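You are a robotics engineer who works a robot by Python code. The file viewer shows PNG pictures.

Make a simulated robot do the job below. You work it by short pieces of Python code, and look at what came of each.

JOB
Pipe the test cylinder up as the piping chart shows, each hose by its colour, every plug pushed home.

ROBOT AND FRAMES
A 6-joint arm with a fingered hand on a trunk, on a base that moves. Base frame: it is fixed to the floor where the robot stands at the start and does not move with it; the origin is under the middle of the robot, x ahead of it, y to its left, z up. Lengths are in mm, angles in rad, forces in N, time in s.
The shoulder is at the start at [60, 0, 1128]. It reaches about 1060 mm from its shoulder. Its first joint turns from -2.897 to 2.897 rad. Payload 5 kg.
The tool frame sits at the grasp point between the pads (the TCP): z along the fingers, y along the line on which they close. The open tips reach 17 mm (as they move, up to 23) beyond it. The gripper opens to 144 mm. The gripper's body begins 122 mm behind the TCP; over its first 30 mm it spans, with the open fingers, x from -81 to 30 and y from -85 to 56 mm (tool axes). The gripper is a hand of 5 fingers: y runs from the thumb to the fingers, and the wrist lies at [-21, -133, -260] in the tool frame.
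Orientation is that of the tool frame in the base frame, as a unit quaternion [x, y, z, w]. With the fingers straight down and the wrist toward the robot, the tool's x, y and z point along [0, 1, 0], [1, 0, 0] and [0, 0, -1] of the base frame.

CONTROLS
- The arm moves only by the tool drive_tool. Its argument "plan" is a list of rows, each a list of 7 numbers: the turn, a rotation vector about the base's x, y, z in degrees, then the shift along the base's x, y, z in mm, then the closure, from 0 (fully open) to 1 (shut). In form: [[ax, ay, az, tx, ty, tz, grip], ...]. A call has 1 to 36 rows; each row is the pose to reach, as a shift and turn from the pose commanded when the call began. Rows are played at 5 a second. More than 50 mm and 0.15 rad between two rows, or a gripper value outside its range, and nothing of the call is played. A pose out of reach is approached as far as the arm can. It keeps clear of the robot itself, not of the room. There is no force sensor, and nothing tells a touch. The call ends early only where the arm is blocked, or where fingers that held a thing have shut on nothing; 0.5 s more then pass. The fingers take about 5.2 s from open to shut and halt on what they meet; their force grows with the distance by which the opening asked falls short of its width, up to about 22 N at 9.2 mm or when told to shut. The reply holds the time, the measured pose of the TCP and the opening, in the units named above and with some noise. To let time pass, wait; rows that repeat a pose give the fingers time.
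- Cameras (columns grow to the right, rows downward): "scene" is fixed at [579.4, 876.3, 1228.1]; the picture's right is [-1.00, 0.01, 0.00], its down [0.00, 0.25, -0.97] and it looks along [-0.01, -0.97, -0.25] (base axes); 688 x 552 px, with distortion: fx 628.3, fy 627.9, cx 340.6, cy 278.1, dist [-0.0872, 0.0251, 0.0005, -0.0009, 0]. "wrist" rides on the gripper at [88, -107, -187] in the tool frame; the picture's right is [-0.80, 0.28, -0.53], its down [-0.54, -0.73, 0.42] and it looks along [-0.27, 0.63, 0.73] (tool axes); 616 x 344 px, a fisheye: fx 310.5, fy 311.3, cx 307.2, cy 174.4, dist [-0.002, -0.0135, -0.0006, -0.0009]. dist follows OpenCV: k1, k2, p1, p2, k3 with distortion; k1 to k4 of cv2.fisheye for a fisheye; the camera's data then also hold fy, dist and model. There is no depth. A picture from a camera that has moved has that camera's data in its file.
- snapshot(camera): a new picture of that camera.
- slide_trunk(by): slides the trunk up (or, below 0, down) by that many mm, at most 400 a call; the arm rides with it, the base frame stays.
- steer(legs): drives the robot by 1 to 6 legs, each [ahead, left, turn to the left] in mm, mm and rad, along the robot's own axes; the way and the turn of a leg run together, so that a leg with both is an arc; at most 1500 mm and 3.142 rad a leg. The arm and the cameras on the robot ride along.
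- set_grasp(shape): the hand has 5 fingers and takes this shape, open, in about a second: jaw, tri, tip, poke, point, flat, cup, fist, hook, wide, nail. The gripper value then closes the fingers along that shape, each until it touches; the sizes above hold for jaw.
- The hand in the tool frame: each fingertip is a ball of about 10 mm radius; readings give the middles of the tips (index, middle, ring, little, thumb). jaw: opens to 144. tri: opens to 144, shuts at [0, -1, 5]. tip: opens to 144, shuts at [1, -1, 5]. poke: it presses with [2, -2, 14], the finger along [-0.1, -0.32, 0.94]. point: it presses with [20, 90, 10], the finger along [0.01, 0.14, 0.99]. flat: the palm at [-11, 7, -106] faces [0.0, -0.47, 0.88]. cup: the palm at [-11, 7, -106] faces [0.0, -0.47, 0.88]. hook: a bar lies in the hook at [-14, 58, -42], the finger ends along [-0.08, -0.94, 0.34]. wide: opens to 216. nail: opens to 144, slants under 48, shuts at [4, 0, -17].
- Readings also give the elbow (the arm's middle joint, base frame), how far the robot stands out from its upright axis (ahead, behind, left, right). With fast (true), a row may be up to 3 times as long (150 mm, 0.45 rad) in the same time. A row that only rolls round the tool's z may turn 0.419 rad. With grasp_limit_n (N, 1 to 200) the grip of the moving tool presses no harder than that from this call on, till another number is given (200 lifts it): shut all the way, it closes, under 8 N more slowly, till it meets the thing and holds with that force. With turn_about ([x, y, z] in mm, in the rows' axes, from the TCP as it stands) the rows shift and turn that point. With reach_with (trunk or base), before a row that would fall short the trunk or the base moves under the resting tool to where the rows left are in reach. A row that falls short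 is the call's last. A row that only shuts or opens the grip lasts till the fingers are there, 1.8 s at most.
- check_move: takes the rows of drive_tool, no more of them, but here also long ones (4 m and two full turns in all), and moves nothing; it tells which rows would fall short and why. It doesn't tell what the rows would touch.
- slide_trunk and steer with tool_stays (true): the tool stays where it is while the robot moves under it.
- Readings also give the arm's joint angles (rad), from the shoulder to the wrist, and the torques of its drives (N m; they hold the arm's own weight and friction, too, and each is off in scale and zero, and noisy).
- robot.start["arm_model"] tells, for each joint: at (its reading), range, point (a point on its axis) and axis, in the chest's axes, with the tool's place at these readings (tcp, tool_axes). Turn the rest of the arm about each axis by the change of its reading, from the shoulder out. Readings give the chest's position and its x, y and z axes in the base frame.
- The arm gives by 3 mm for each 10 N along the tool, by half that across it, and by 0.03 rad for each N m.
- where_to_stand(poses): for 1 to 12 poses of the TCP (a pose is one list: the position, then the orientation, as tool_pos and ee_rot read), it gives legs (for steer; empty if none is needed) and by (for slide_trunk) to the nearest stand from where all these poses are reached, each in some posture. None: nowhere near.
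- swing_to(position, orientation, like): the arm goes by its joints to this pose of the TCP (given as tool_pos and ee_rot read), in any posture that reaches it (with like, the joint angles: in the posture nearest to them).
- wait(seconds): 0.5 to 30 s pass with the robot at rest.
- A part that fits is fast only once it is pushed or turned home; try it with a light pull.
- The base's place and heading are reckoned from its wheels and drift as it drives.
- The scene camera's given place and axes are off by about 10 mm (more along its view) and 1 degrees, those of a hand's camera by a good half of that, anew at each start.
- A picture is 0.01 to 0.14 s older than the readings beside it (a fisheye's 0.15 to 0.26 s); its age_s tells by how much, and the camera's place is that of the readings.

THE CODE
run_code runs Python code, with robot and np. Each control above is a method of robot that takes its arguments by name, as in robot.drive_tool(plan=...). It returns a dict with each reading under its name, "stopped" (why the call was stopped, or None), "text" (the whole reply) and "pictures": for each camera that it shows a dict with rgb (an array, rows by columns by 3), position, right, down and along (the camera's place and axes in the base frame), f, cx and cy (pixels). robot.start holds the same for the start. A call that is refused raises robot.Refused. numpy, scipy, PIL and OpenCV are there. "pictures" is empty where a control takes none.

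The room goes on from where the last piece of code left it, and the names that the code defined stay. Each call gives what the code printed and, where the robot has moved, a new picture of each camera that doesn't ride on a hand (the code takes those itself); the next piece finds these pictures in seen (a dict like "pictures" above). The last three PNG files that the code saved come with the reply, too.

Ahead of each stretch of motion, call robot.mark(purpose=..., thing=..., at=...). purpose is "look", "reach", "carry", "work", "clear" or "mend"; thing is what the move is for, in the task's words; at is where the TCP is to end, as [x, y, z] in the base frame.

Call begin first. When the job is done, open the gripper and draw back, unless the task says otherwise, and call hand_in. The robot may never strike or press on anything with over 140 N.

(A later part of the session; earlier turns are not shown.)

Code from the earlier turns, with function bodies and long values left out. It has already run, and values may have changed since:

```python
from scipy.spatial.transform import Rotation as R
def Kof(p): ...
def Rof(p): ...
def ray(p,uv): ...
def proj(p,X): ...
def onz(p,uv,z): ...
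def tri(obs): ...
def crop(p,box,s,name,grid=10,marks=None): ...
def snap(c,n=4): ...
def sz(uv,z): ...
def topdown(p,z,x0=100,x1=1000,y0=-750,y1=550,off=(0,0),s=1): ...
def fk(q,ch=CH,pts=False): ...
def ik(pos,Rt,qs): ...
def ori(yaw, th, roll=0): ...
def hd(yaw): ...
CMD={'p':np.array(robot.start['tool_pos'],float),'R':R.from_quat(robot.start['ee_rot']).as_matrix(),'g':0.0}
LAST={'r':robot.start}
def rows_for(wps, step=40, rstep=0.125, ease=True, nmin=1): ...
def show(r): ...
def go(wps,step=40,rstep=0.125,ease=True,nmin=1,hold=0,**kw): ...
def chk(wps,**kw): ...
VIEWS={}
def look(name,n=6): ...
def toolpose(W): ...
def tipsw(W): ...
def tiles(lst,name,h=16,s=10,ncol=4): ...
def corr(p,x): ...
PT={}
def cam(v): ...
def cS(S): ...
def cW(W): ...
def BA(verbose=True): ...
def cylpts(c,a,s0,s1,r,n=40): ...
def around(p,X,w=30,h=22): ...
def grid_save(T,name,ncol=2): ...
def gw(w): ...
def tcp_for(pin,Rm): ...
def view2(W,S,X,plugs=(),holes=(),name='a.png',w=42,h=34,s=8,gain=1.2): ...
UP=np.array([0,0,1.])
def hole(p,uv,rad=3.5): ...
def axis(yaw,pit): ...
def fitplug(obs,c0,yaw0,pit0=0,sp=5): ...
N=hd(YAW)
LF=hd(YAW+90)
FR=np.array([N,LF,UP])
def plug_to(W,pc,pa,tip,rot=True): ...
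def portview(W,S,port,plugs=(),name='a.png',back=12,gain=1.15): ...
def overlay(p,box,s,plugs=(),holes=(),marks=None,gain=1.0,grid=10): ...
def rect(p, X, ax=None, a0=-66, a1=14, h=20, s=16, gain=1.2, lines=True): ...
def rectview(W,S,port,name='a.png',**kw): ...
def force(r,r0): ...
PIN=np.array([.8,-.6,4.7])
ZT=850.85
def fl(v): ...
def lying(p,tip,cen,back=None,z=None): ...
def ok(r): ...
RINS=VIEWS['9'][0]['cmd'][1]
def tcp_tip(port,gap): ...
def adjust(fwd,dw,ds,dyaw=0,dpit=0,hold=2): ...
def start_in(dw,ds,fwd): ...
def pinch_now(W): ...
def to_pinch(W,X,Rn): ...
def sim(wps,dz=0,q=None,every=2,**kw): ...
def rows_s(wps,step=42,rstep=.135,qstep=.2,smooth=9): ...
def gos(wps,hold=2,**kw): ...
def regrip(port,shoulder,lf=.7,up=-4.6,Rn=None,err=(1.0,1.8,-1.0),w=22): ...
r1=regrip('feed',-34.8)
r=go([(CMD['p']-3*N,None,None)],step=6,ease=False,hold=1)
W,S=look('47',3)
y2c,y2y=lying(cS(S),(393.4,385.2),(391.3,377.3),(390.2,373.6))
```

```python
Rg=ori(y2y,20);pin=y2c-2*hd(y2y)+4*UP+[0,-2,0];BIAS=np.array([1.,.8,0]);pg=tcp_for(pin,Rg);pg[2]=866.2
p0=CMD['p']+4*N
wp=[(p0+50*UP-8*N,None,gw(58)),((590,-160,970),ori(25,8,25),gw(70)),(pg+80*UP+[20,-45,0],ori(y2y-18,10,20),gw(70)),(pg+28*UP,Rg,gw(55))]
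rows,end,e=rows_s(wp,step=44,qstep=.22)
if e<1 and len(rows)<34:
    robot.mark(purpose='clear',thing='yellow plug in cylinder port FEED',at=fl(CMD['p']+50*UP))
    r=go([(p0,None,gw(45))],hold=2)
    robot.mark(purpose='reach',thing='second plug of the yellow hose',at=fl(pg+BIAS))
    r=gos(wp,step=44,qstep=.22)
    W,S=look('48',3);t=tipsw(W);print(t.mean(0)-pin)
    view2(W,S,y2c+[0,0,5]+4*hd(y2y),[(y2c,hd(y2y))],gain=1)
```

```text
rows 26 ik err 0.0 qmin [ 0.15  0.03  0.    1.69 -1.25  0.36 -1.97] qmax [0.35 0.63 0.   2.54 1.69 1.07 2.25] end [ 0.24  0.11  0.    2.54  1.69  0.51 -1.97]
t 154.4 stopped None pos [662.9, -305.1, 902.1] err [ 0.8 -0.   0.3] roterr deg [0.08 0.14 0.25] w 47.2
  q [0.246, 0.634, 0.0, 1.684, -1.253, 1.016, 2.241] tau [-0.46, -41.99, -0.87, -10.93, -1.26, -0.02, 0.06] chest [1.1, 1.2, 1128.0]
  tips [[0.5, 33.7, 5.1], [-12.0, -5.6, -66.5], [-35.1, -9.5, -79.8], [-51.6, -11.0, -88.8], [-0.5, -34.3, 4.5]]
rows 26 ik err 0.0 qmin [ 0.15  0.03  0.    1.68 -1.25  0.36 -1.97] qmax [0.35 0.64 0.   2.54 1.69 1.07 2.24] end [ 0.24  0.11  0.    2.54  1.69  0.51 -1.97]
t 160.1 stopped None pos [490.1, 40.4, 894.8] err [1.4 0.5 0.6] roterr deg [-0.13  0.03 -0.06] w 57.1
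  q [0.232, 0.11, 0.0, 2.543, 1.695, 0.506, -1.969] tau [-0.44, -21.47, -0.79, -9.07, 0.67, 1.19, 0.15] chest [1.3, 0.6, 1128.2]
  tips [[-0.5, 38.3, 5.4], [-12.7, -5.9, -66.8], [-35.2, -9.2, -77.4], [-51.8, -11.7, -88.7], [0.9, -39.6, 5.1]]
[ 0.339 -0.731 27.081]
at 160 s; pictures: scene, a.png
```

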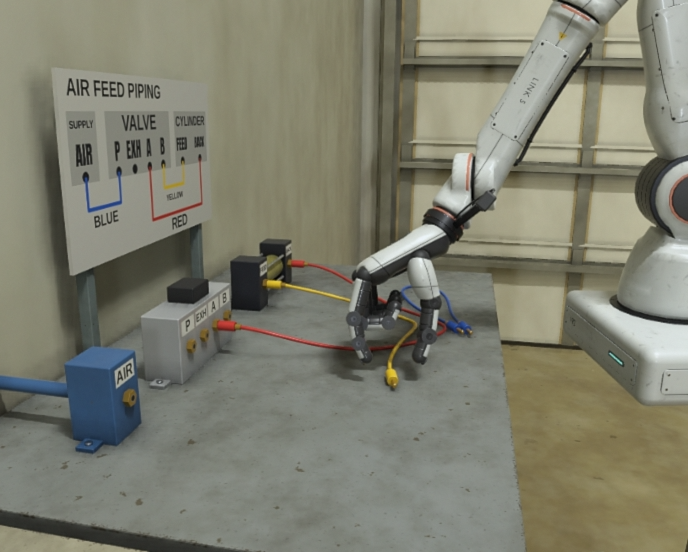

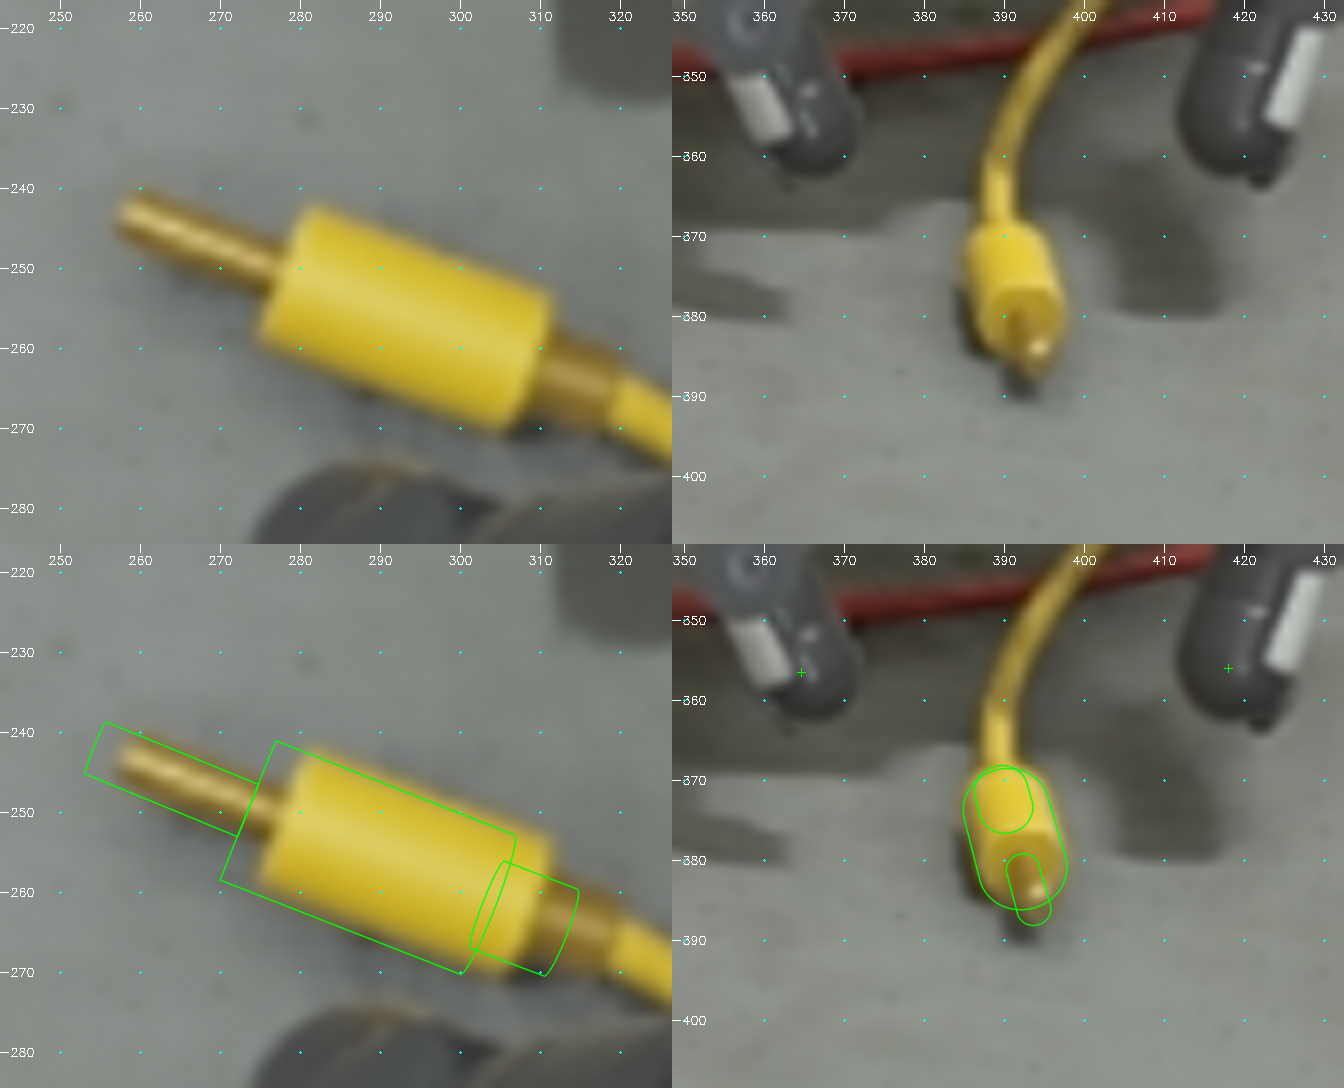

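```python
c,yaw=lying(cW(W),(257.6,242.6),(293.2,256.2),(319.3,266.4))
Rg=ori(yaw,20);pin=c-2*hd(yaw)+4*UP;pg=to_pinch(W,pin,Rg);pg[2]=866.0
r=go([(pg+16*UP,Rg,gw(35)),(pg,Rg,gw(23))],step=4.2,ease=False,hold=2)
W,S=look('49',1);print(tipsw(W)-pin);view2(W,S,c+[0,0,5]+4*hd(yaw),[(c,hd(yaw))],gain=1,name='b.png')
if abs(r['fingertips'][0][0]-1)<3.5:
    r=go([(CMD['p'],None,1.0)],hold=2)
    robot.mark(purpose='carry',thing='second plug of the yellow hose to valve port B',at=fl(tcp_tip('b',-12)+BIAS))
    r=go([(CMD['p']+22*UP,None,None)],step=8,ease=False)
    ft=np.array(r['fingertips']);gap=ft[0,1]-ft[4,1];print(gap)
    if gap>26 and not r['stopped']:
        p1=tcp_tip('b',12)+((ft[0,1]+ft[4,1])/2+.5)*LF
        r=gos([((502,42,940),ori(72,12,22),None),((590,-35,965),ori(26,10,24),None),(p1-30*N+22*UP,RINS,None),(p1,RINS,None)],step=30)
W,S=look('50',2);M=rectview(W,S,'b',a0=-72,a1=12,s=15,gain=1.2)
```

```text
centre [490.374  43.238 858.85 ] yaw 91.2616104566676 tip dist 32.22902501139769 len 56.21995318713948
t 162.4 stopped None pos [491.9, 40.1, 867.8] err [2.2 1.7 1.8] roterr deg [-0.05  0.03 -0.02] w 22.8
  q [0.236, 0.208, 0.0, 2.529, 1.833, 0.545, -2.155] tau [-0.36, -21.53, -0.8, -6.17, 0.3, 0.63, -0.09] chest [1.3, 0.6, 1128.3]
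  tips [[1.2, 21.6, 5.1], [-12.5, -5.2, -68.8], [-34.8, -9.5, -79.9], [-52.0, -11.5, -88.9], [1.1, -19.0, 4.8]]
[[ 23.013   2.196   0.555]
 [-17.573   1.122   0.823]]
t 164.3 stopped None pos [490.5, 39.4, 868.8] err [0.8 1.  2.8] roterr deg [-0.05  0.03 -0.02] w 4.1
  q [0.237, 0.202, 0.0, 2.531, 1.822, 0.543, -2.147] tau [-0.31, -19.61, -1.0, -6.86, 0.56, 0.52, -0.26] chest [0.9, 0.6, 1128.3]
  tips [[1.9, 12.4, 6.2], [-11.7, -5.6, -82.3], [-35.2, -8.1, -91.2], [-51.9, -8.0, -99.2], [0.5, -15.7, 6.1]]
t 165.5 stopped None pos [490.6, 39.2, 889.2] err [0.9 0.8 1.2] roterr deg [-0.05  0.03 -0.02] w 3.4
  q [0.239, 0.136, 0.0, 2.534, 1.709, 0.518, -2.007] tau [-0.06, -22.67, -0.93, -8.68, 0.68, 1.43, 0.03] chest [1.4, 0.6, 1128.2]
  tips [[1.1, 13.5, 6.3], [-11.9, -3.4, -83.9], [-35.7, -6.0, -93.2], [-51.8, -7.1, -100.0], [0.1, -16.0, 4.6]]
29.5
rows 27 ik err 0.0 qmin [-0.11  0.04  0.    1.65 -1.19  0.35 -2.01] qmax [0.24 0.63 0.   2.53 1.71 1.21 2.21] end [-0.09  0.63  0.    1.65 -1.19  1.2   2.21]
t 167.6 stopped stopped in row 9: the held thing left the tool; the commanded pose is now the measured one pos [494.9, 44.3, 924.5] err [-202.4  145.    14.3] roterr deg [11.87  9.63 93.78] w 0.3
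  q [0.105, 0.04, 0.0, 2.395, 0.559, 0.382, -0.492] tau [-0.67, -22.35, -0.73, -10.91, 0.58, -0.91, 0.06] chest [1.4, 0.7, 1128.2]
  tips [[2.7, 5.7, 6.4], [-13.5, -4.5, -68.7], [-35.0, -10.1, -79.9], [-50.4, -10.6, -89.1], [-0.6, -8.9, 3.6]]
time: 167.6
tool_pos: [494.9, 44.3, 924.5]
ee_rot: [0.762, 0.622, 0.031, -0.179]
grip_width: 0.3
shape: tip
fingertips: [[2.7, 5.7, 6.4], [-13.5, -4.5, -68.7], [-35.0, -10.1, -79.9], [-50.4, -10.6, -89.1], [-0.6, -8.9, 3.6]]
joint angles: [0.105, 0.04, 0.0, 2.395, 0.559, 0.382, -0.492]
joint torques: [-0.67, -22.35, -0.73, -10.91, 0.58, -0.91, 0.06]
elbow: [112.8, -4.6, 1483.5]
joints allow a turn about the tool's z of: [0.0, 0.0]
trunk travel left (down, up): [-537.0, 53.0]
robot x, y, heading: [-2.4, -0.3, 0.0]
stands out: [577.0, 319.0, 319.0, 319.0]
chest position: [1.4, 0.7, 1128.2]
chest axes: [[1.0, 0.0, -0.0006], [0.0, 1.0, -0.0004], [0.0006, 0.0004, 1.0]]
stopped in row 9: the held thing left the tool; the commanded pose is now the measured one
up dirs (N,LF,UP): [array([ 0.  , -0.89,  0.46]), array([-0.  , -0.33,  0.94])]
at 168 s; pictures: scene, b.png, a.png
```

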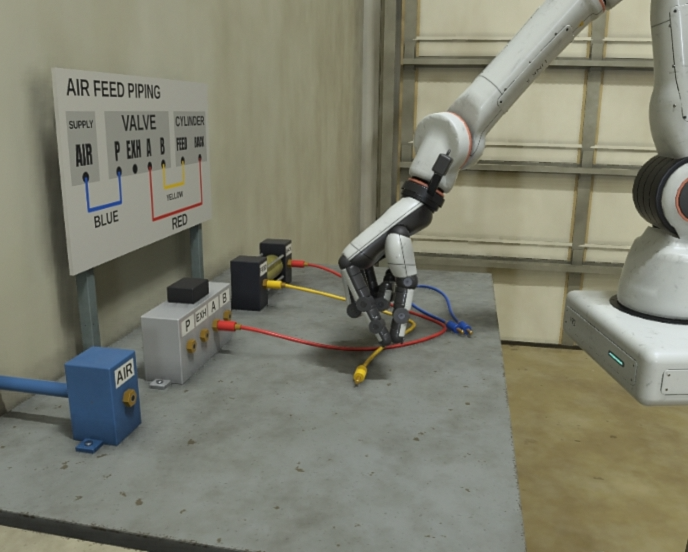

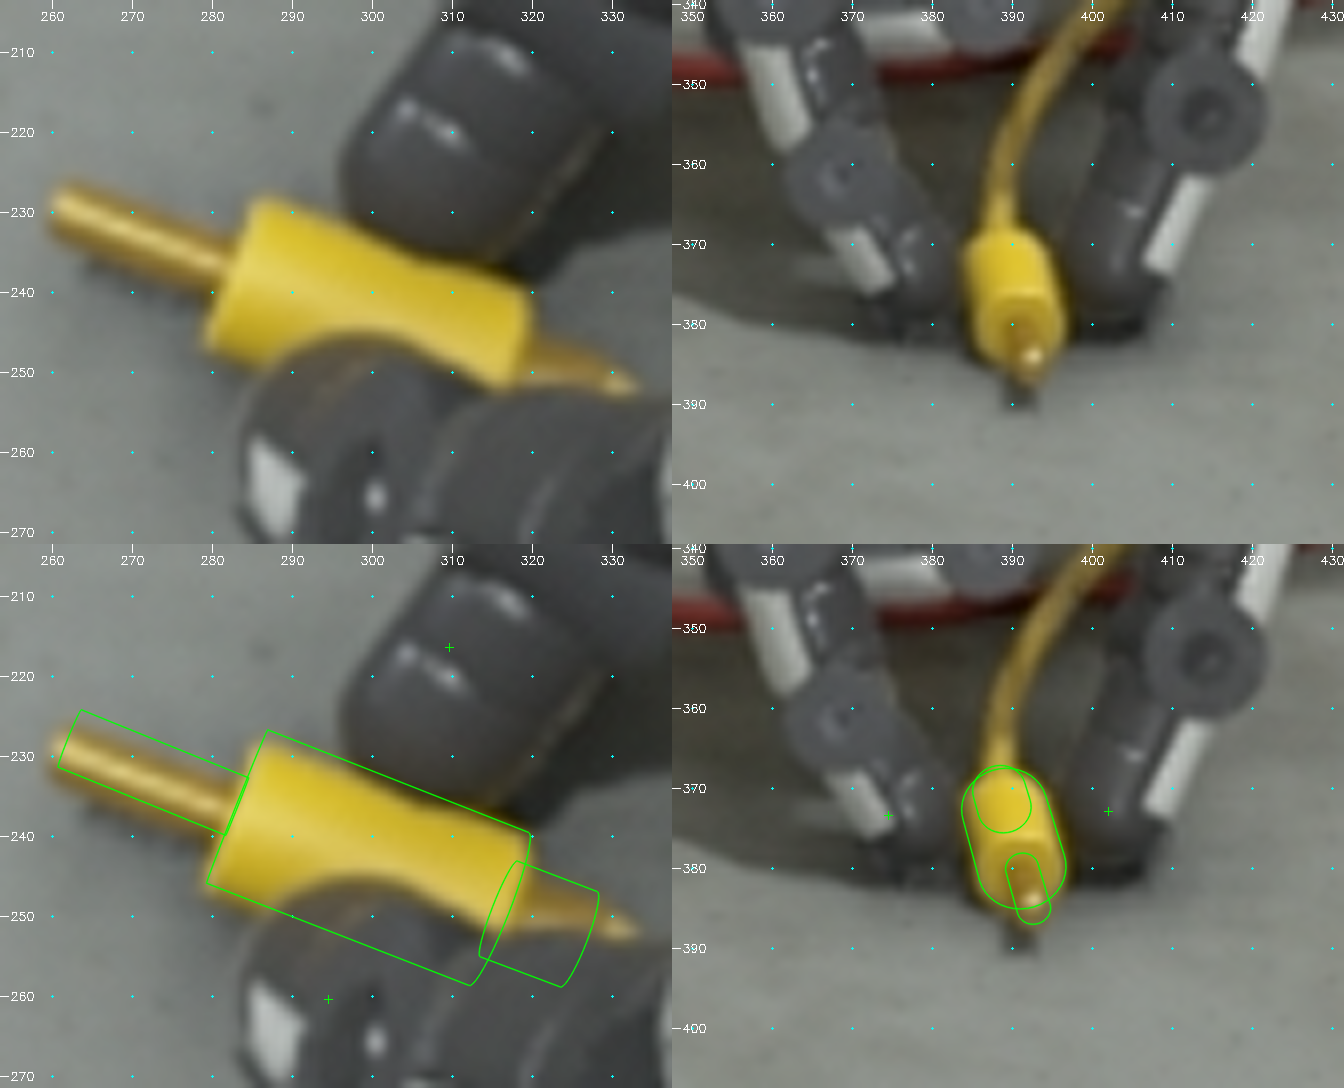

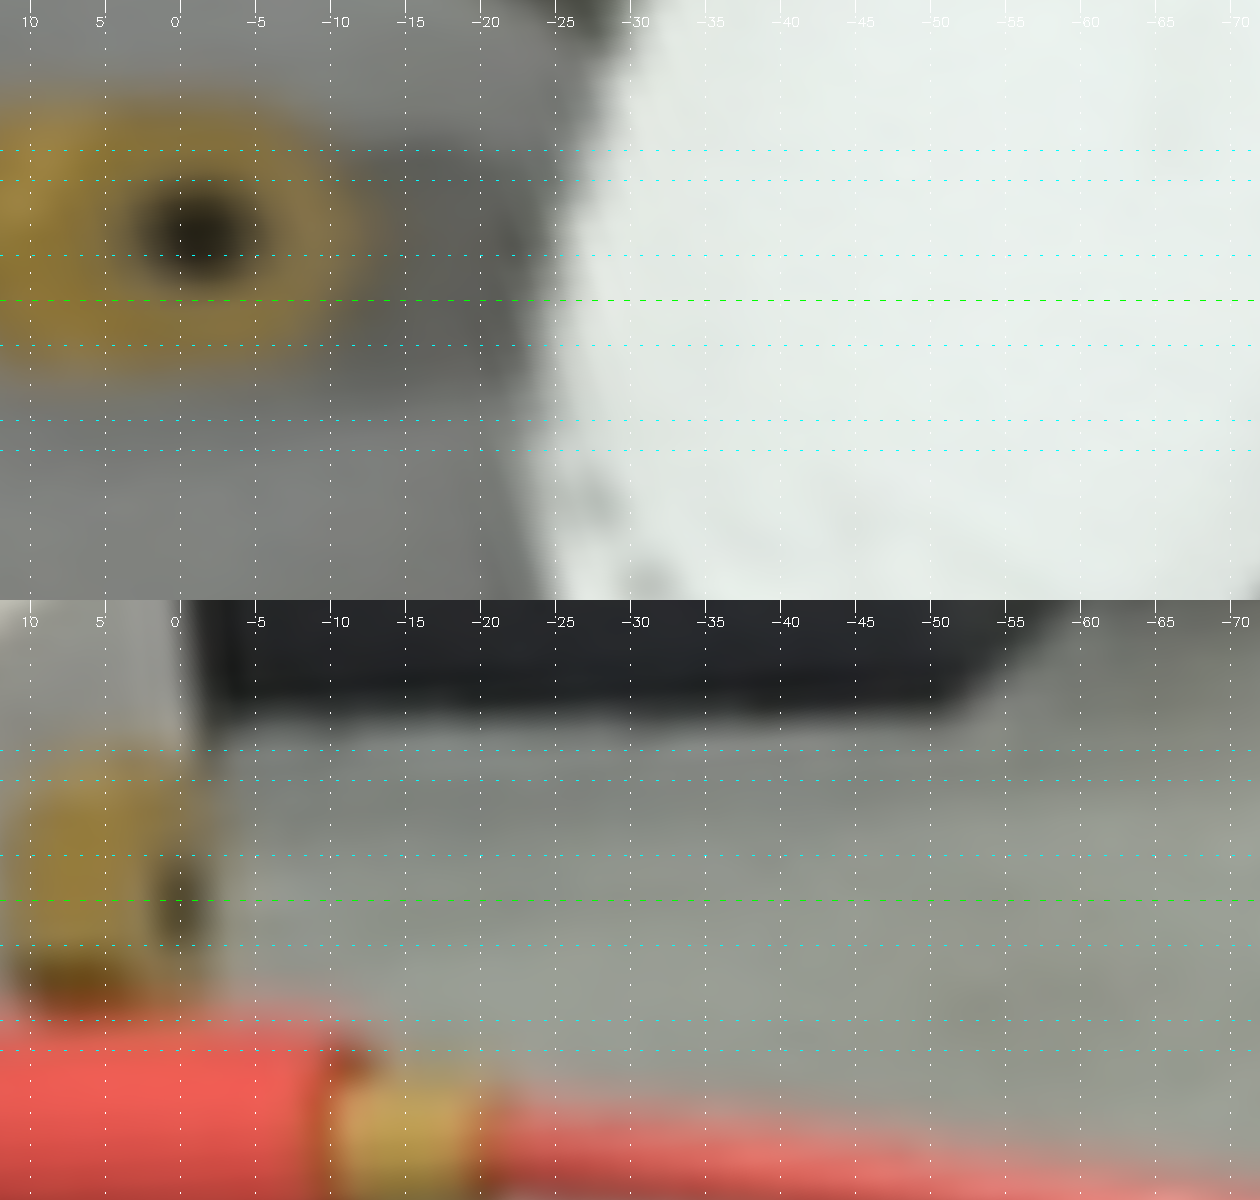

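```python
def resync():
    r=LAST['r'];CMD['p']=np.array(r['tool_pos'])-BIAS;CMD['R']=R.from_quat(r['ee_rot']).as_matrix()
resync()
W,S=look('51',4)
X=onz(cS(S),(360,374),ZT+8)
grid_save([overlay(p,around(p,X,42,34),8) for p in(cW(W),cS(S))],'a.png');crop(W,(0,0,616,344),2,'b.png',0)
```

```text
at 168 s; pictures: a.png, b.png
```

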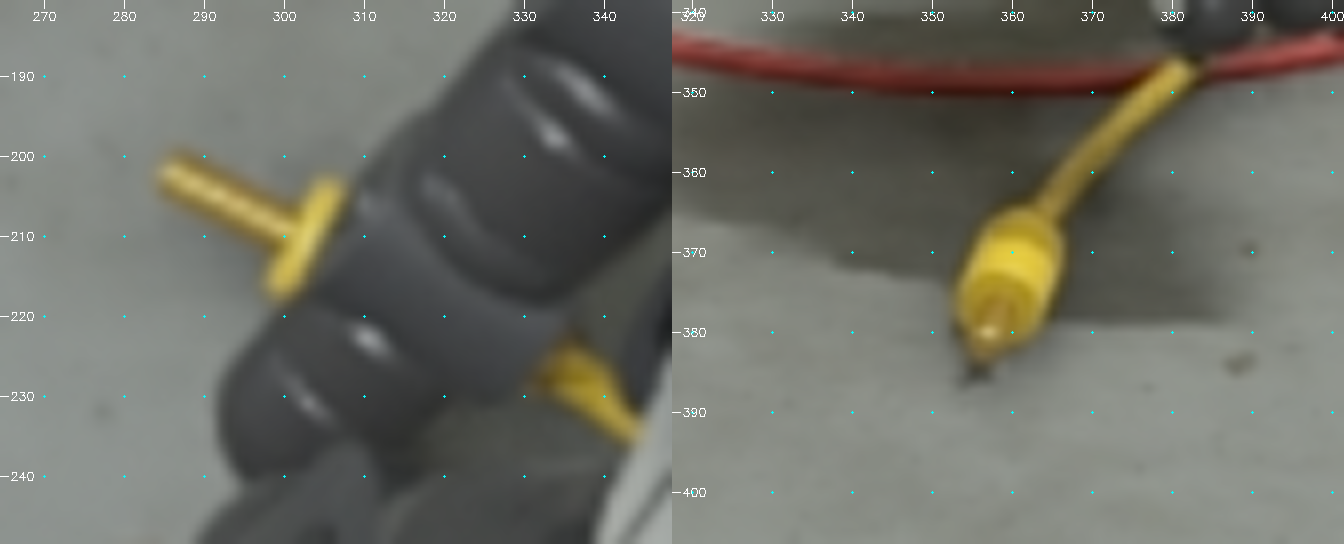

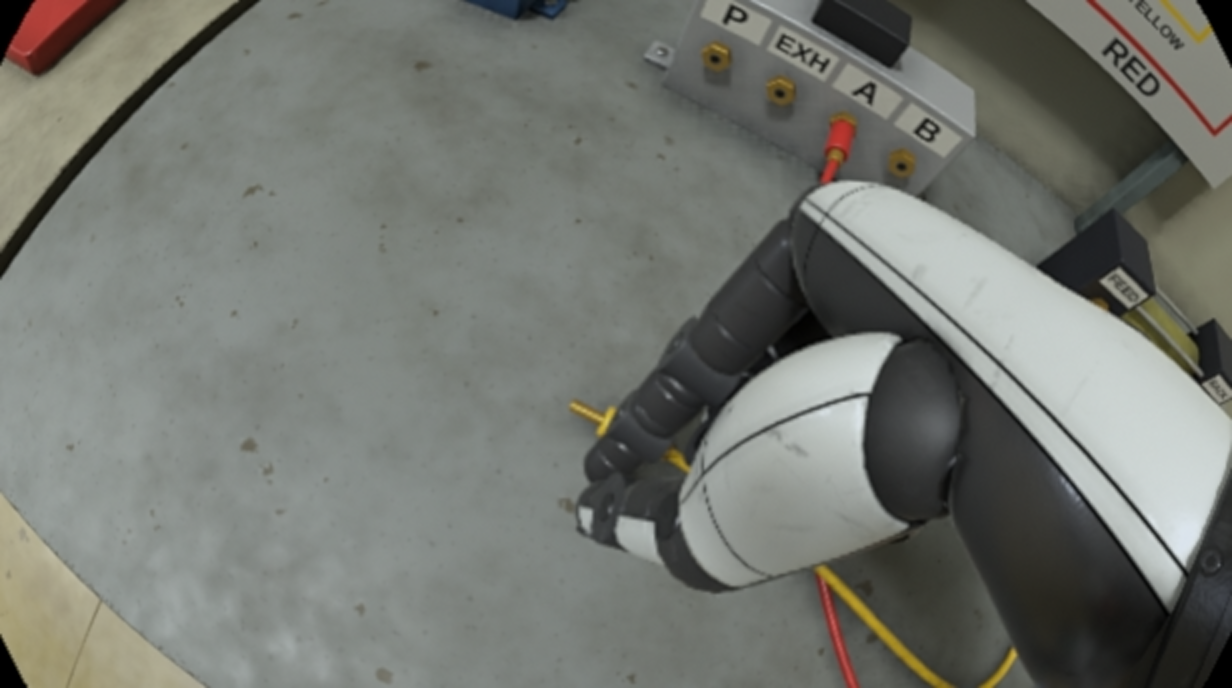

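```python
Wc=cW(W);T=onz(Wc,(284.6,201.4),ZT+8);Bk=onz(Wc,(338,229.5),ZT+8);d=T-Bk;yaw=np.degrees(np.arctan2(d[1],d[0]));c=(T+Bk)/2-4.3*hd(yaw);print(c,yaw,np.linalg.norm(d),X)
TH=9
Rg=ori(yaw,TH);pin=c-2*hd(yaw)+3.5*UP;pg=tcp_for(pin,Rg)
robot.mark(purpose='mend',thing='pick up the second plug of the yellow hose again',at=fl(pg+BIAS))
r=robot.slide_trunk(by=-220,tool_stays=True);show(r)
r=gos([((CMD['p']+pg)/2+22*UP,ori(yaw+3,TH,6),gw(35)),(pg+26*UP,Rg,gw(50))],step=10,hold=3)
W,S=look('52',3);t=tipsw(W);print(t.mean(0)-pin)
view2(W,S,c+[0,0,5]+4*hd(yaw),[(c,hd(yaw))],gain=1)
```

```text
[533.865  26.822 858.85 ] 76.35552508999758 60.433635603036215 [534.27   35.035 858.85 ]
t 171.4 stopped None pos [496.6, 43.2, 926.5] err [ 2.7 -0.3  2. ] roterr deg [ 0.02 -0.    0.07] w 0.3
  q [0.105, -0.271, 0.0, 2.096, -0.023, 1.042, -0.213] tau [-0.26, -16.87, -0.91, -14.28, 0.78, -1.4, 0.08] chest [0.8, 0.1, 908.4]
  tips [[3.6, 3.8, 4.7], [-13.4, -4.6, -74.9], [-35.2, -8.9, -85.5], [-52.6, -9.2, -94.3], [-1.2, -13.1, 3.5]]
rows 8 ik err 0.0 qmin [ 0.02 -0.3   0.    2.1  -0.17  0.63 -0.21] qmax [ 0.1  -0.27  0.    2.24 -0.02  1.04  0.12] end [ 0.02 -0.3   0.    2.24 -0.17  0.63  0.12]
t 174.4 stopped None pos [534.3, 21.9, 891.5] err [ 1.7 -0.6 -1.4] roterr deg [ 0.14 -0.09  0.12] w 51.4
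  q [0.026, -0.298, 0.0, 2.239, -0.161, 0.623, 0.106] tau [-0.32, -17.28, -0.83, -14.67, 0.25, -2.25, 0.17] chest [0.8, 0.1, 908.4]
  tips [[0.1, 36.5, 5.3], [-12.1, -5.0, -67.0], [-35.1, -10.4, -79.0], [-51.3, -12.0, -88.0], [-0.2, -37.2, 4.1]]
[ 0.735 -2.219 24.502]
at 174 s; pictures: scene, a.png
```

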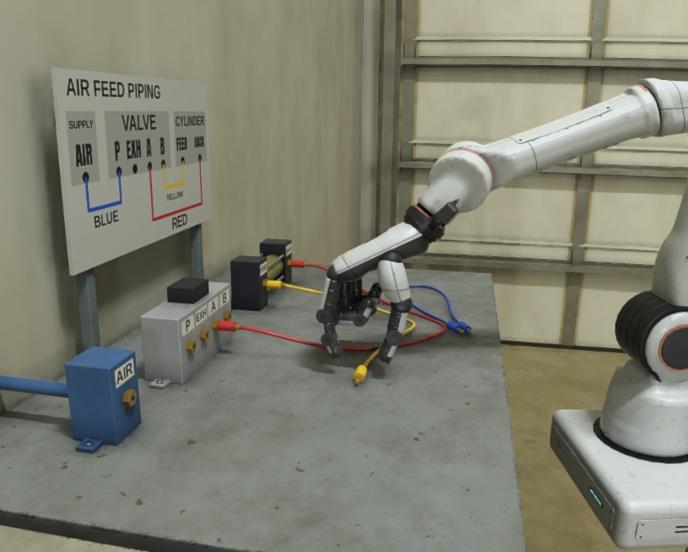

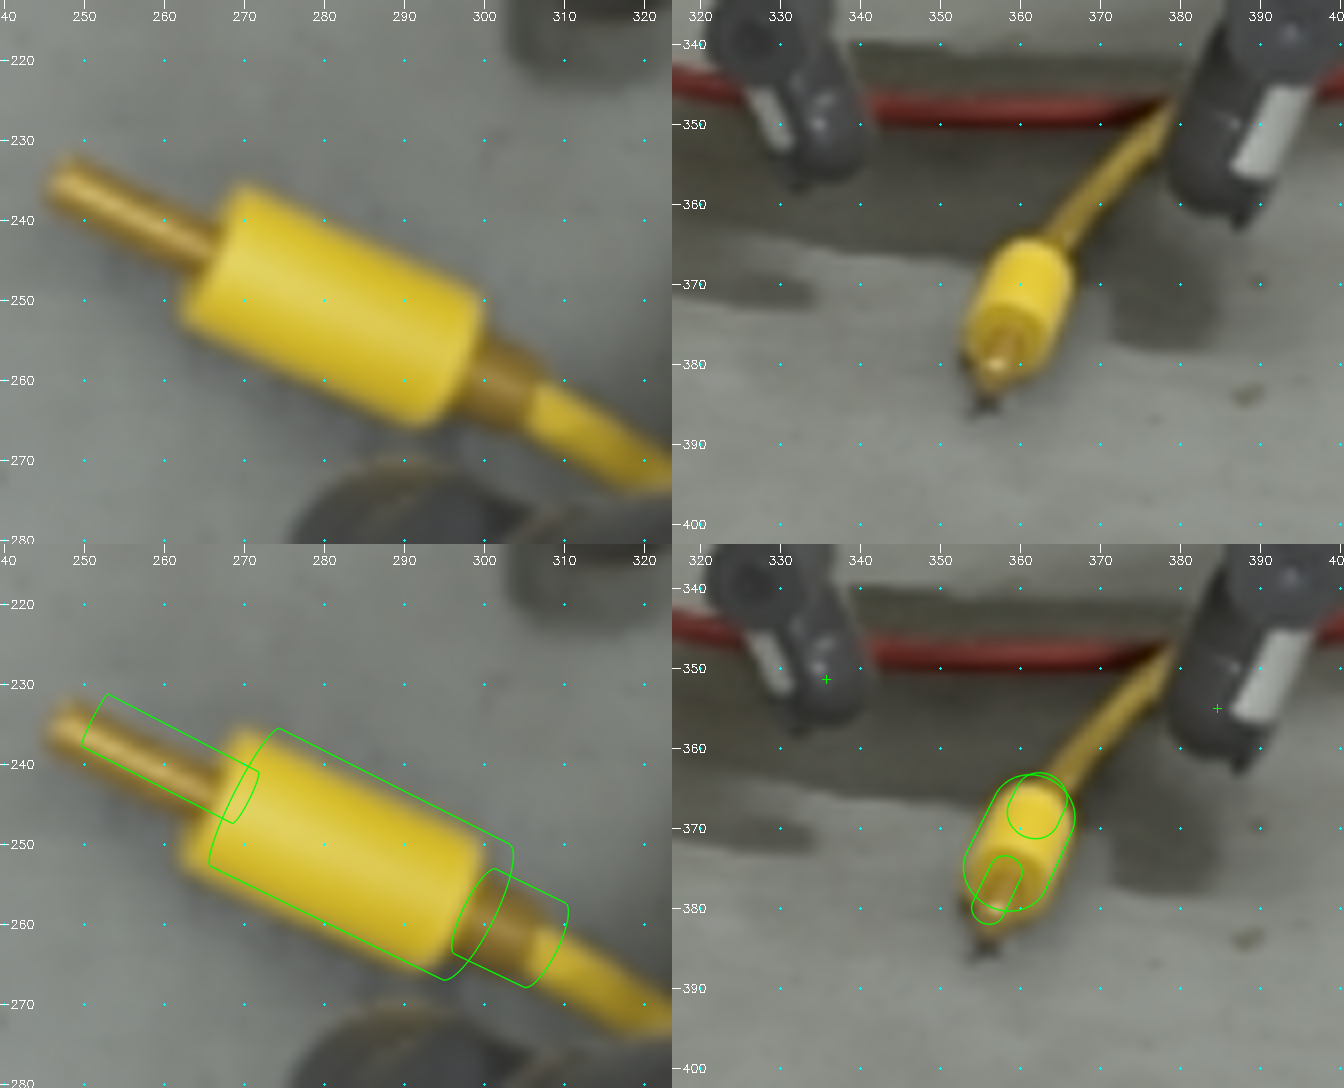

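```python
c,yaw=lying(cW(W),(246.4,234.6),(280.8,250.7),(305.8,262.8))
Rg=ori(yaw,TH);pin=c-2*hd(yaw)+3.5*UP;pg=to_pinch(W,pin,Rg);pg[2]=866.3
r0=go([(pg+17*UP,Rg,gw(23))],ease=False,nmin=6,hold=2)
r=go([(pg,None,None)],step=6,ease=False,hold=1);print('F',force(r,r0),tipsw({'r':r})-c)
if abs(r['fingertips'][0][0]-1)<3.5:
    r=go([(CMD['p'],None,1.0)],hold=2,grasp_limit_n=8);print('F',force(r,r0),tipsw({'r':r})-c)
    W,S=look('53',2);view2(W,S,c+[0,0,5]+4*hd(yaw),[(c,hd(yaw))],gain=1,name='b.png')
    r=go([(CMD['p']+16*UP,None,None)],step=8,ease=False,hold=1)
W,S=look('54',2);t=tipsw(W)
view2(W,S,t.mean(0)+4*hd(yaw),[(t.mean(0)+2*hd(yaw)-4*UP,hd(yaw))],gain=1)
```

```text
centre [533.708  30.227 858.85 ] yaw 77.66845440062028 tip dist 31.380990882578658 len 55.224390799126425
t 176.5 stopped None pos [532.7, 26.6, 883.5] err [ 0.8 -0.6  0.2] roterr deg [ 0.05 -0.08 -0.14] w 25.8
  q [0.017, -0.291, 0.0, 2.257, -0.143, 0.597, 0.096] tau [-0.47, -17.95, -0.86, -14.73, 0.16, -2.14, 0.19] chest [0.8, 0.2, 908.4]
  tips [[0.8, 19.4, 4.5], [-13.2, -5.6, -70.2], [-34.9, -9.2, -80.3], [-51.5, -11.4, -89.7], [0.6, -18.5, 3.3]]
t 177.8 stopped None pos [532.5, 26.9, 867.4] err [ 0.6 -0.3  1.1] roterr deg [ 0.16  0.15 -0.12] w 26.7
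  q [0.016, -0.276, 0.0, 2.285, -0.133, 0.55, 0.11] tau [-0.55, -15.38, -0.96, -13.49, 0.09, -2.23, 0.19] chest [0.6, 0.1, 908.4]
  tips [[0.4, 20.6, 4.3], [-12.2, -5.7, -68.5], [-35.0, -10.3, -79.2], [-50.8, -10.4, -89.1], [-0.9, -19.8, 3.9]]
F [ 2.8  0.9 -4.6] [[ 19.126  -6.714   4.303]
 [-20.613   0.68    4.619]]
t 178.9 stopped None pos [532.7, 27.5, 865.5] err [ 0.8  0.3 -0.8] roterr deg [ 0.16  0.15 -0.12] w 24.4
  q [0.016, -0.276, 0.0, 2.286, -0.131, 0.545, 0.113] tau [-0.24, -16.78, -0.87, -14.15, 0.19, -2.17, 0.1] chest [0.8, 0.2, 908.4]
  tips [[0.9, 17.3, 3.7], [-12.1, -4.6, -82.0], [-36.0, -7.9, -92.3], [-51.5, -7.8, -99.8], [-1.0, -14.5, 2.2]]
F [ 1.1  0.2 -1.9] [[ 16.192  -5.014   3.085]
 [-15.312  -0.223   4.365]]
t 180.2 stopped stopped in row 3: the held thing left the tool; the commanded pose is now the measured one pos [533.2, 27.4, 880.5] err [ 1.3  0.2 -1.8] roterr deg [ 0.21 -0.09 -0.3 ] w 7.6
  q [0.017, -0.291, 0.0, 2.26, -0.141, 0.592, 0.098] tau [-1.06, -16.18, -0.73, -14.8, 0.14, -2.22, 0.17] chest [0.8, 0.2, 908.4]
  tips [[1.7, 16.2, 6.1], [-12.7, -6.1, -66.7], [-35.0, -9.1, -77.6], [-50.9, -11.9, -87.9], [-0.4, -13.8, 3.5]]
time: 180.2
tool_pos: [533.2, 27.4, 880.5]
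ee_rot: [0.778, 0.623, 0.063, -0.05]
grip_width: 7.6
shape: tip
fingertips: [[1.7, 16.2, 6.1], [-12.7, -6.1, -66.7], [-35.0, -9.1, -77.6], [-50.9, -11.9, -87.9], [-0.4, -13.8, 3.5]]
joint angles: [0.017, -0.291, 0.0, 2.26, -0.141, 0.592, 0.098]
joint torques: [-1.06, -16.18, -0.73, -14.8, 0.14, -2.22, 0.17]
elbow: [-2.2, 1.6, 1258.5]
joints allow a turn about the tool's z of: [3.84, 0.0]
trunk travel left (down, up): [-317.0, 273.0]
robot x, y, heading: [-2.4, -0.3, 0.0]
stands out: [588.0, 319.0, 319.0, 319.0]
chest position: [0.8, 0.2, 908.4]
chest axes: [[1.0, 0.0, -0.0003], [0.0, 1.0, -0.0004], [0.0003, 0.0004, 1.0]]
stopped in row 3: the held thing left the tool; the commanded pose is now the measured one
at 180 s; pictures: scene, b.png, a.png
```

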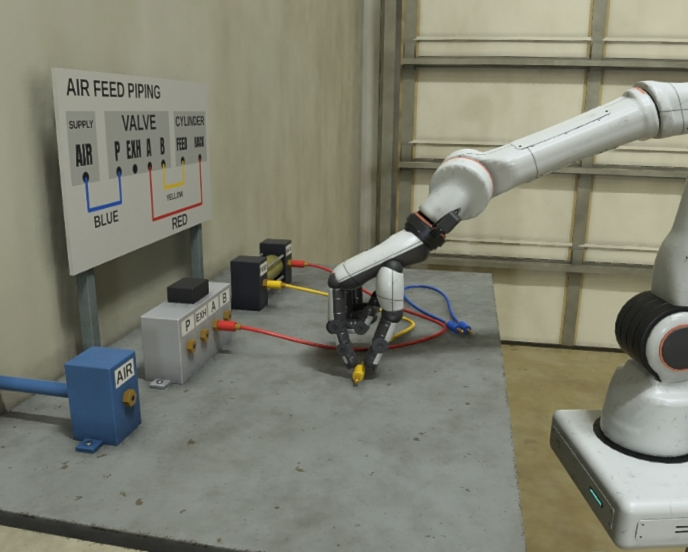

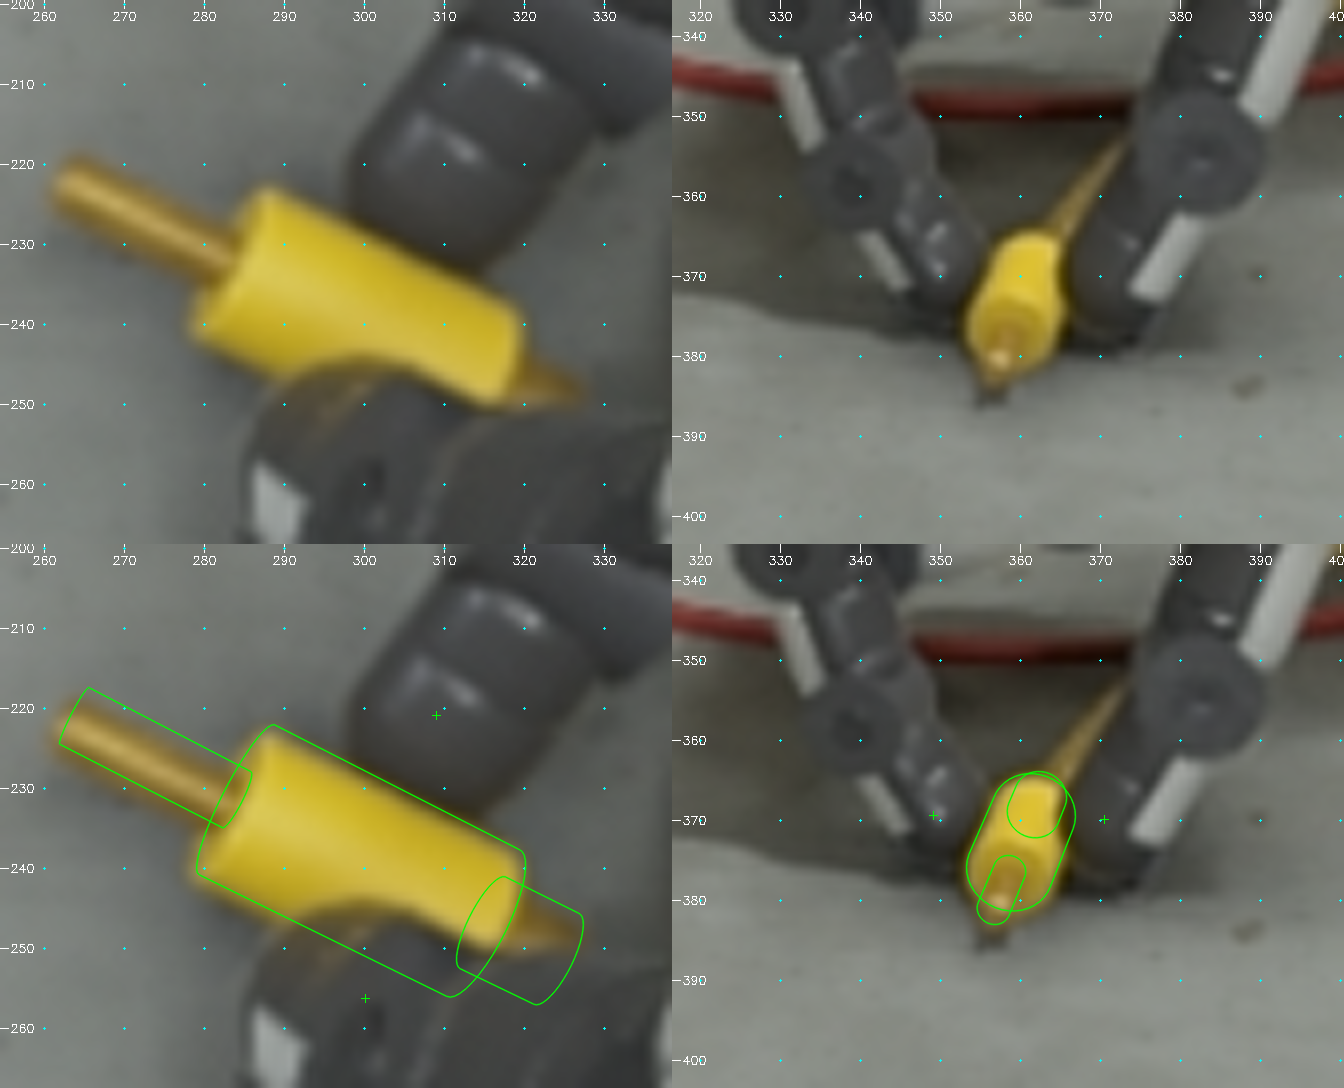

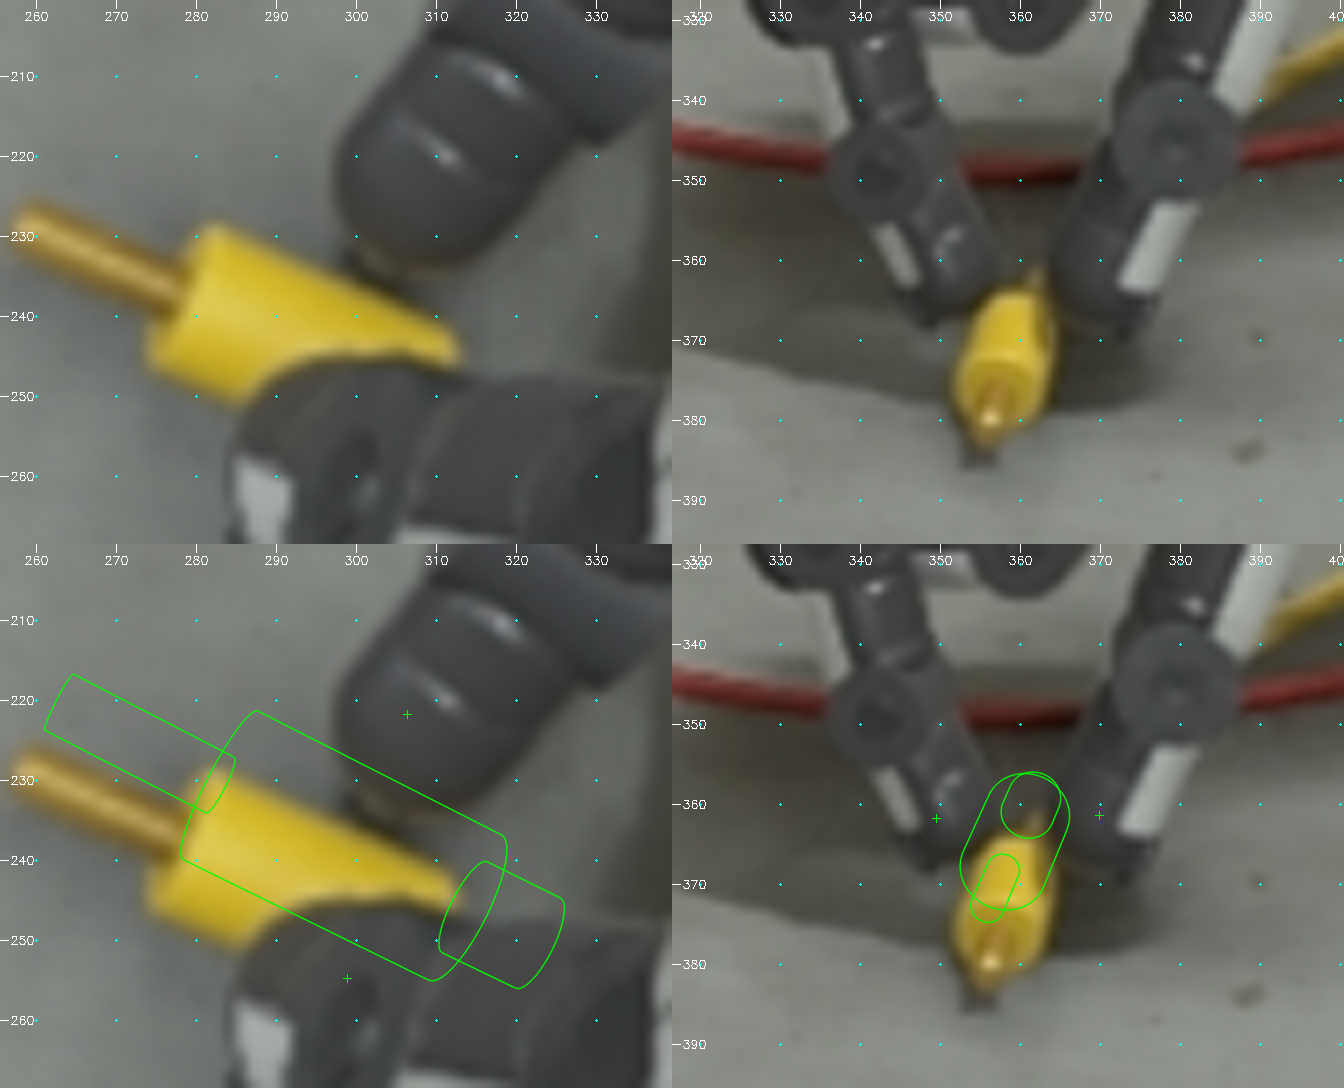

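```python
BIAS=np.array([.8,-.3,0]);resync()
r=robot.set_grasp(shape='nail');CMD['g']=0.;show(r)
Rg=ori(yaw,0)
r=go([(CMD['p']+[0,0,18],Rg,gw(27))],ease=False,nmin=5,hold=0,grasp_limit_n=200)
if r['grip_width']>30: r=go([(CMD['p'],None,None)],hold=10)
W,S=look('55',3);t=tipsw(W);print(t)
grid_save([overlay(p,around(p,t.mean(0)+10*UP,66,60),5,marks=proj(p,t)) for p in(cW(W),cS(S))],'a.png')
```

```text
t 181.2 stopped None pos [533.6, 27.8, 880.3] err [ 1.2  0.1 -0.2] roterr deg [0. 0. 0.] w 136.4
  q [0.016, -0.291, 0.0, 2.26, -0.145, 0.592, 0.099] tau [-0.42, -17.86, -0.8, -14.7, 0.25, -2.21, 0.12] chest [0.8, 0.2, 908.4]
  tips [[0.4, 79.9, 3.6], [-12.9, -4.6, -66.4], [-35.0, -9.1, -77.6], [-51.5, -12.4, -87.6], [0.8, -78.4, 4.1]]
t 183.0 stopped None pos [532.4, 27.5, 900.1] err [-0.  -0.2  1.6] roterr deg [-0.07  0.09 -0.01] w 46.9
  q [-0.103, -0.279, 0.0, 2.187, -0.515, 0.744, 0.326] tau [-0.63, -18.4, -1.16, -14.5, -0.36, -1.93, 0.25] chest [0.8, 0.2, 908.4]
  tips [[2.2, 31.6, -15.2], [-12.9, -4.6, -66.4], [-35.0, -9.1, -77.6], [-51.5, -12.4, -87.6], [0.4, -38.0, -10.7]]
t 185.6 stopped None pos [532.3, 27.4, 900.0] err [-0.1 -0.3  1.5] roterr deg [-0.07  0.09 -0.01] w 27.8
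  q [-0.101, -0.279, 0.0, 2.187, -0.513, 0.744, 0.325] tau [-0.51, -17.85, -0.82, -14.67, -0.32, -2.05, 0.18] chest [0.8, 0.2, 908.4]
  tips [[2.7, 24.6, -16.3], [-12.9, -4.6, -66.4], [-35.2, -10.6, -79.3], [-51.8, -12.6, -86.6], [2.4, -24.7, -19.0]]
[[556.934  24.801 916.265]
 [508.713  35.047 919.027]]
at 186 s; pictures: scene, a.png
```

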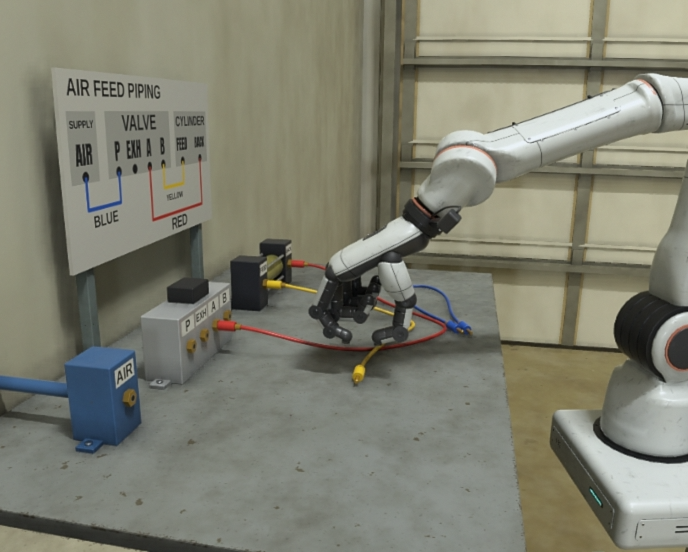

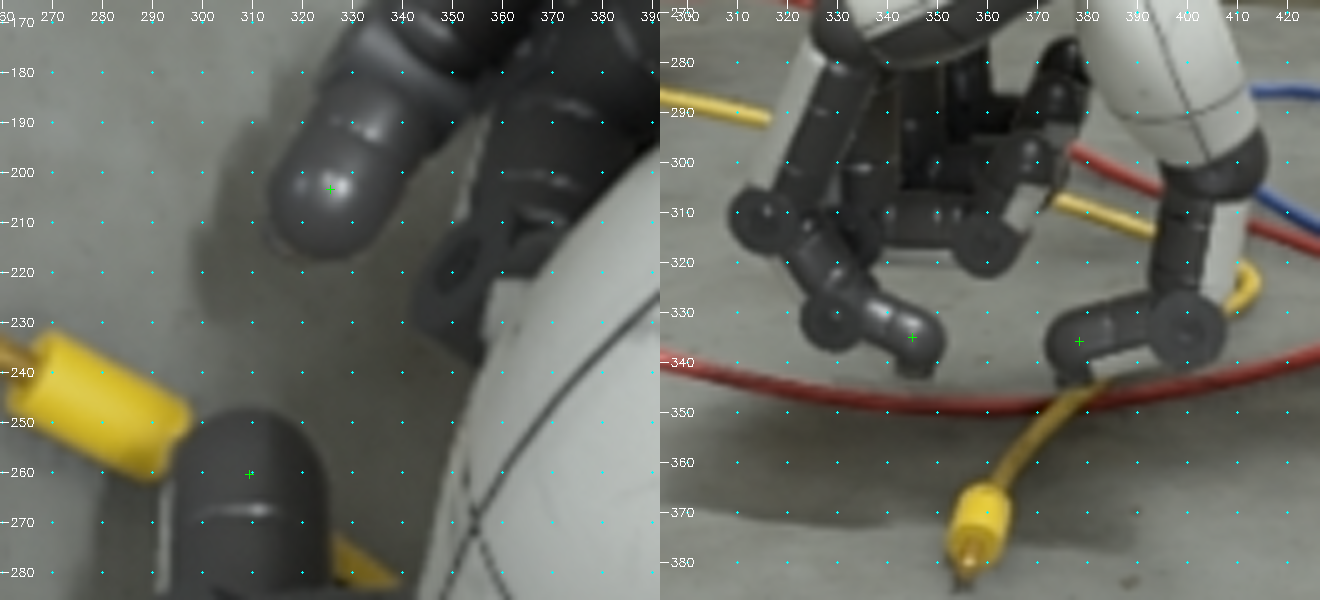

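```python
PINT=PIN.copy();PIN=np.array([2.8,0,-17.6]);TH=8
Wc=cW(VIEWS['54'][0]);T=onz(Wc,(257.3,228),ZT+8);F=onz(Wc,(278.5,237.3),ZT+8);yaw=np.degrees(np.arctan2(*(T-F)[[1,0]]));c=F-14*hd(yaw);print(c,yaw)
Rg=ori(yaw,TH);pin=c-2*hd(yaw)+3*UP;BIAS=np.array([.3,-.3,.3]);pg=tcp_for(pin,Rg)
r=go([(pg+17*UP,Rg,None)],step=10,rstep=.05,ease=False,hold=2)
W,S=look('56',3);t=tipsw(W);print(t.mean(0)-pin)
view2(W,S,c+[0,0,5]+4*hd(yaw),[(c,hd(yaw))],gain=1)
```

```text
[535.365  28.818 858.85 ] 81.38728083882486
t 186.8 stopped None pos [533.4, 25.2, 861.4] err [-1.3 -1.6  0.7] roterr deg [-0.09  0.35  0.19] w 27.8
  q [0.035, -0.255, 0.0, 2.274, -0.045, 0.548, -0.049] tau [-1.05, -18.54, -0.79, -14.08, 0.2, -2.19, 0.19] chest [0.8, 0.2, 908.4]
  tips [[2.7, 24.6, -16.3], [-12.9, -4.6, -66.4], [-35.2, -10.6, -79.3], [-51.8, -12.6, -86.6], [2.4, -24.7, -19.0]]
[-1.595 -1.536 17.383]
at 187 s; pictures: scene, a.png
```

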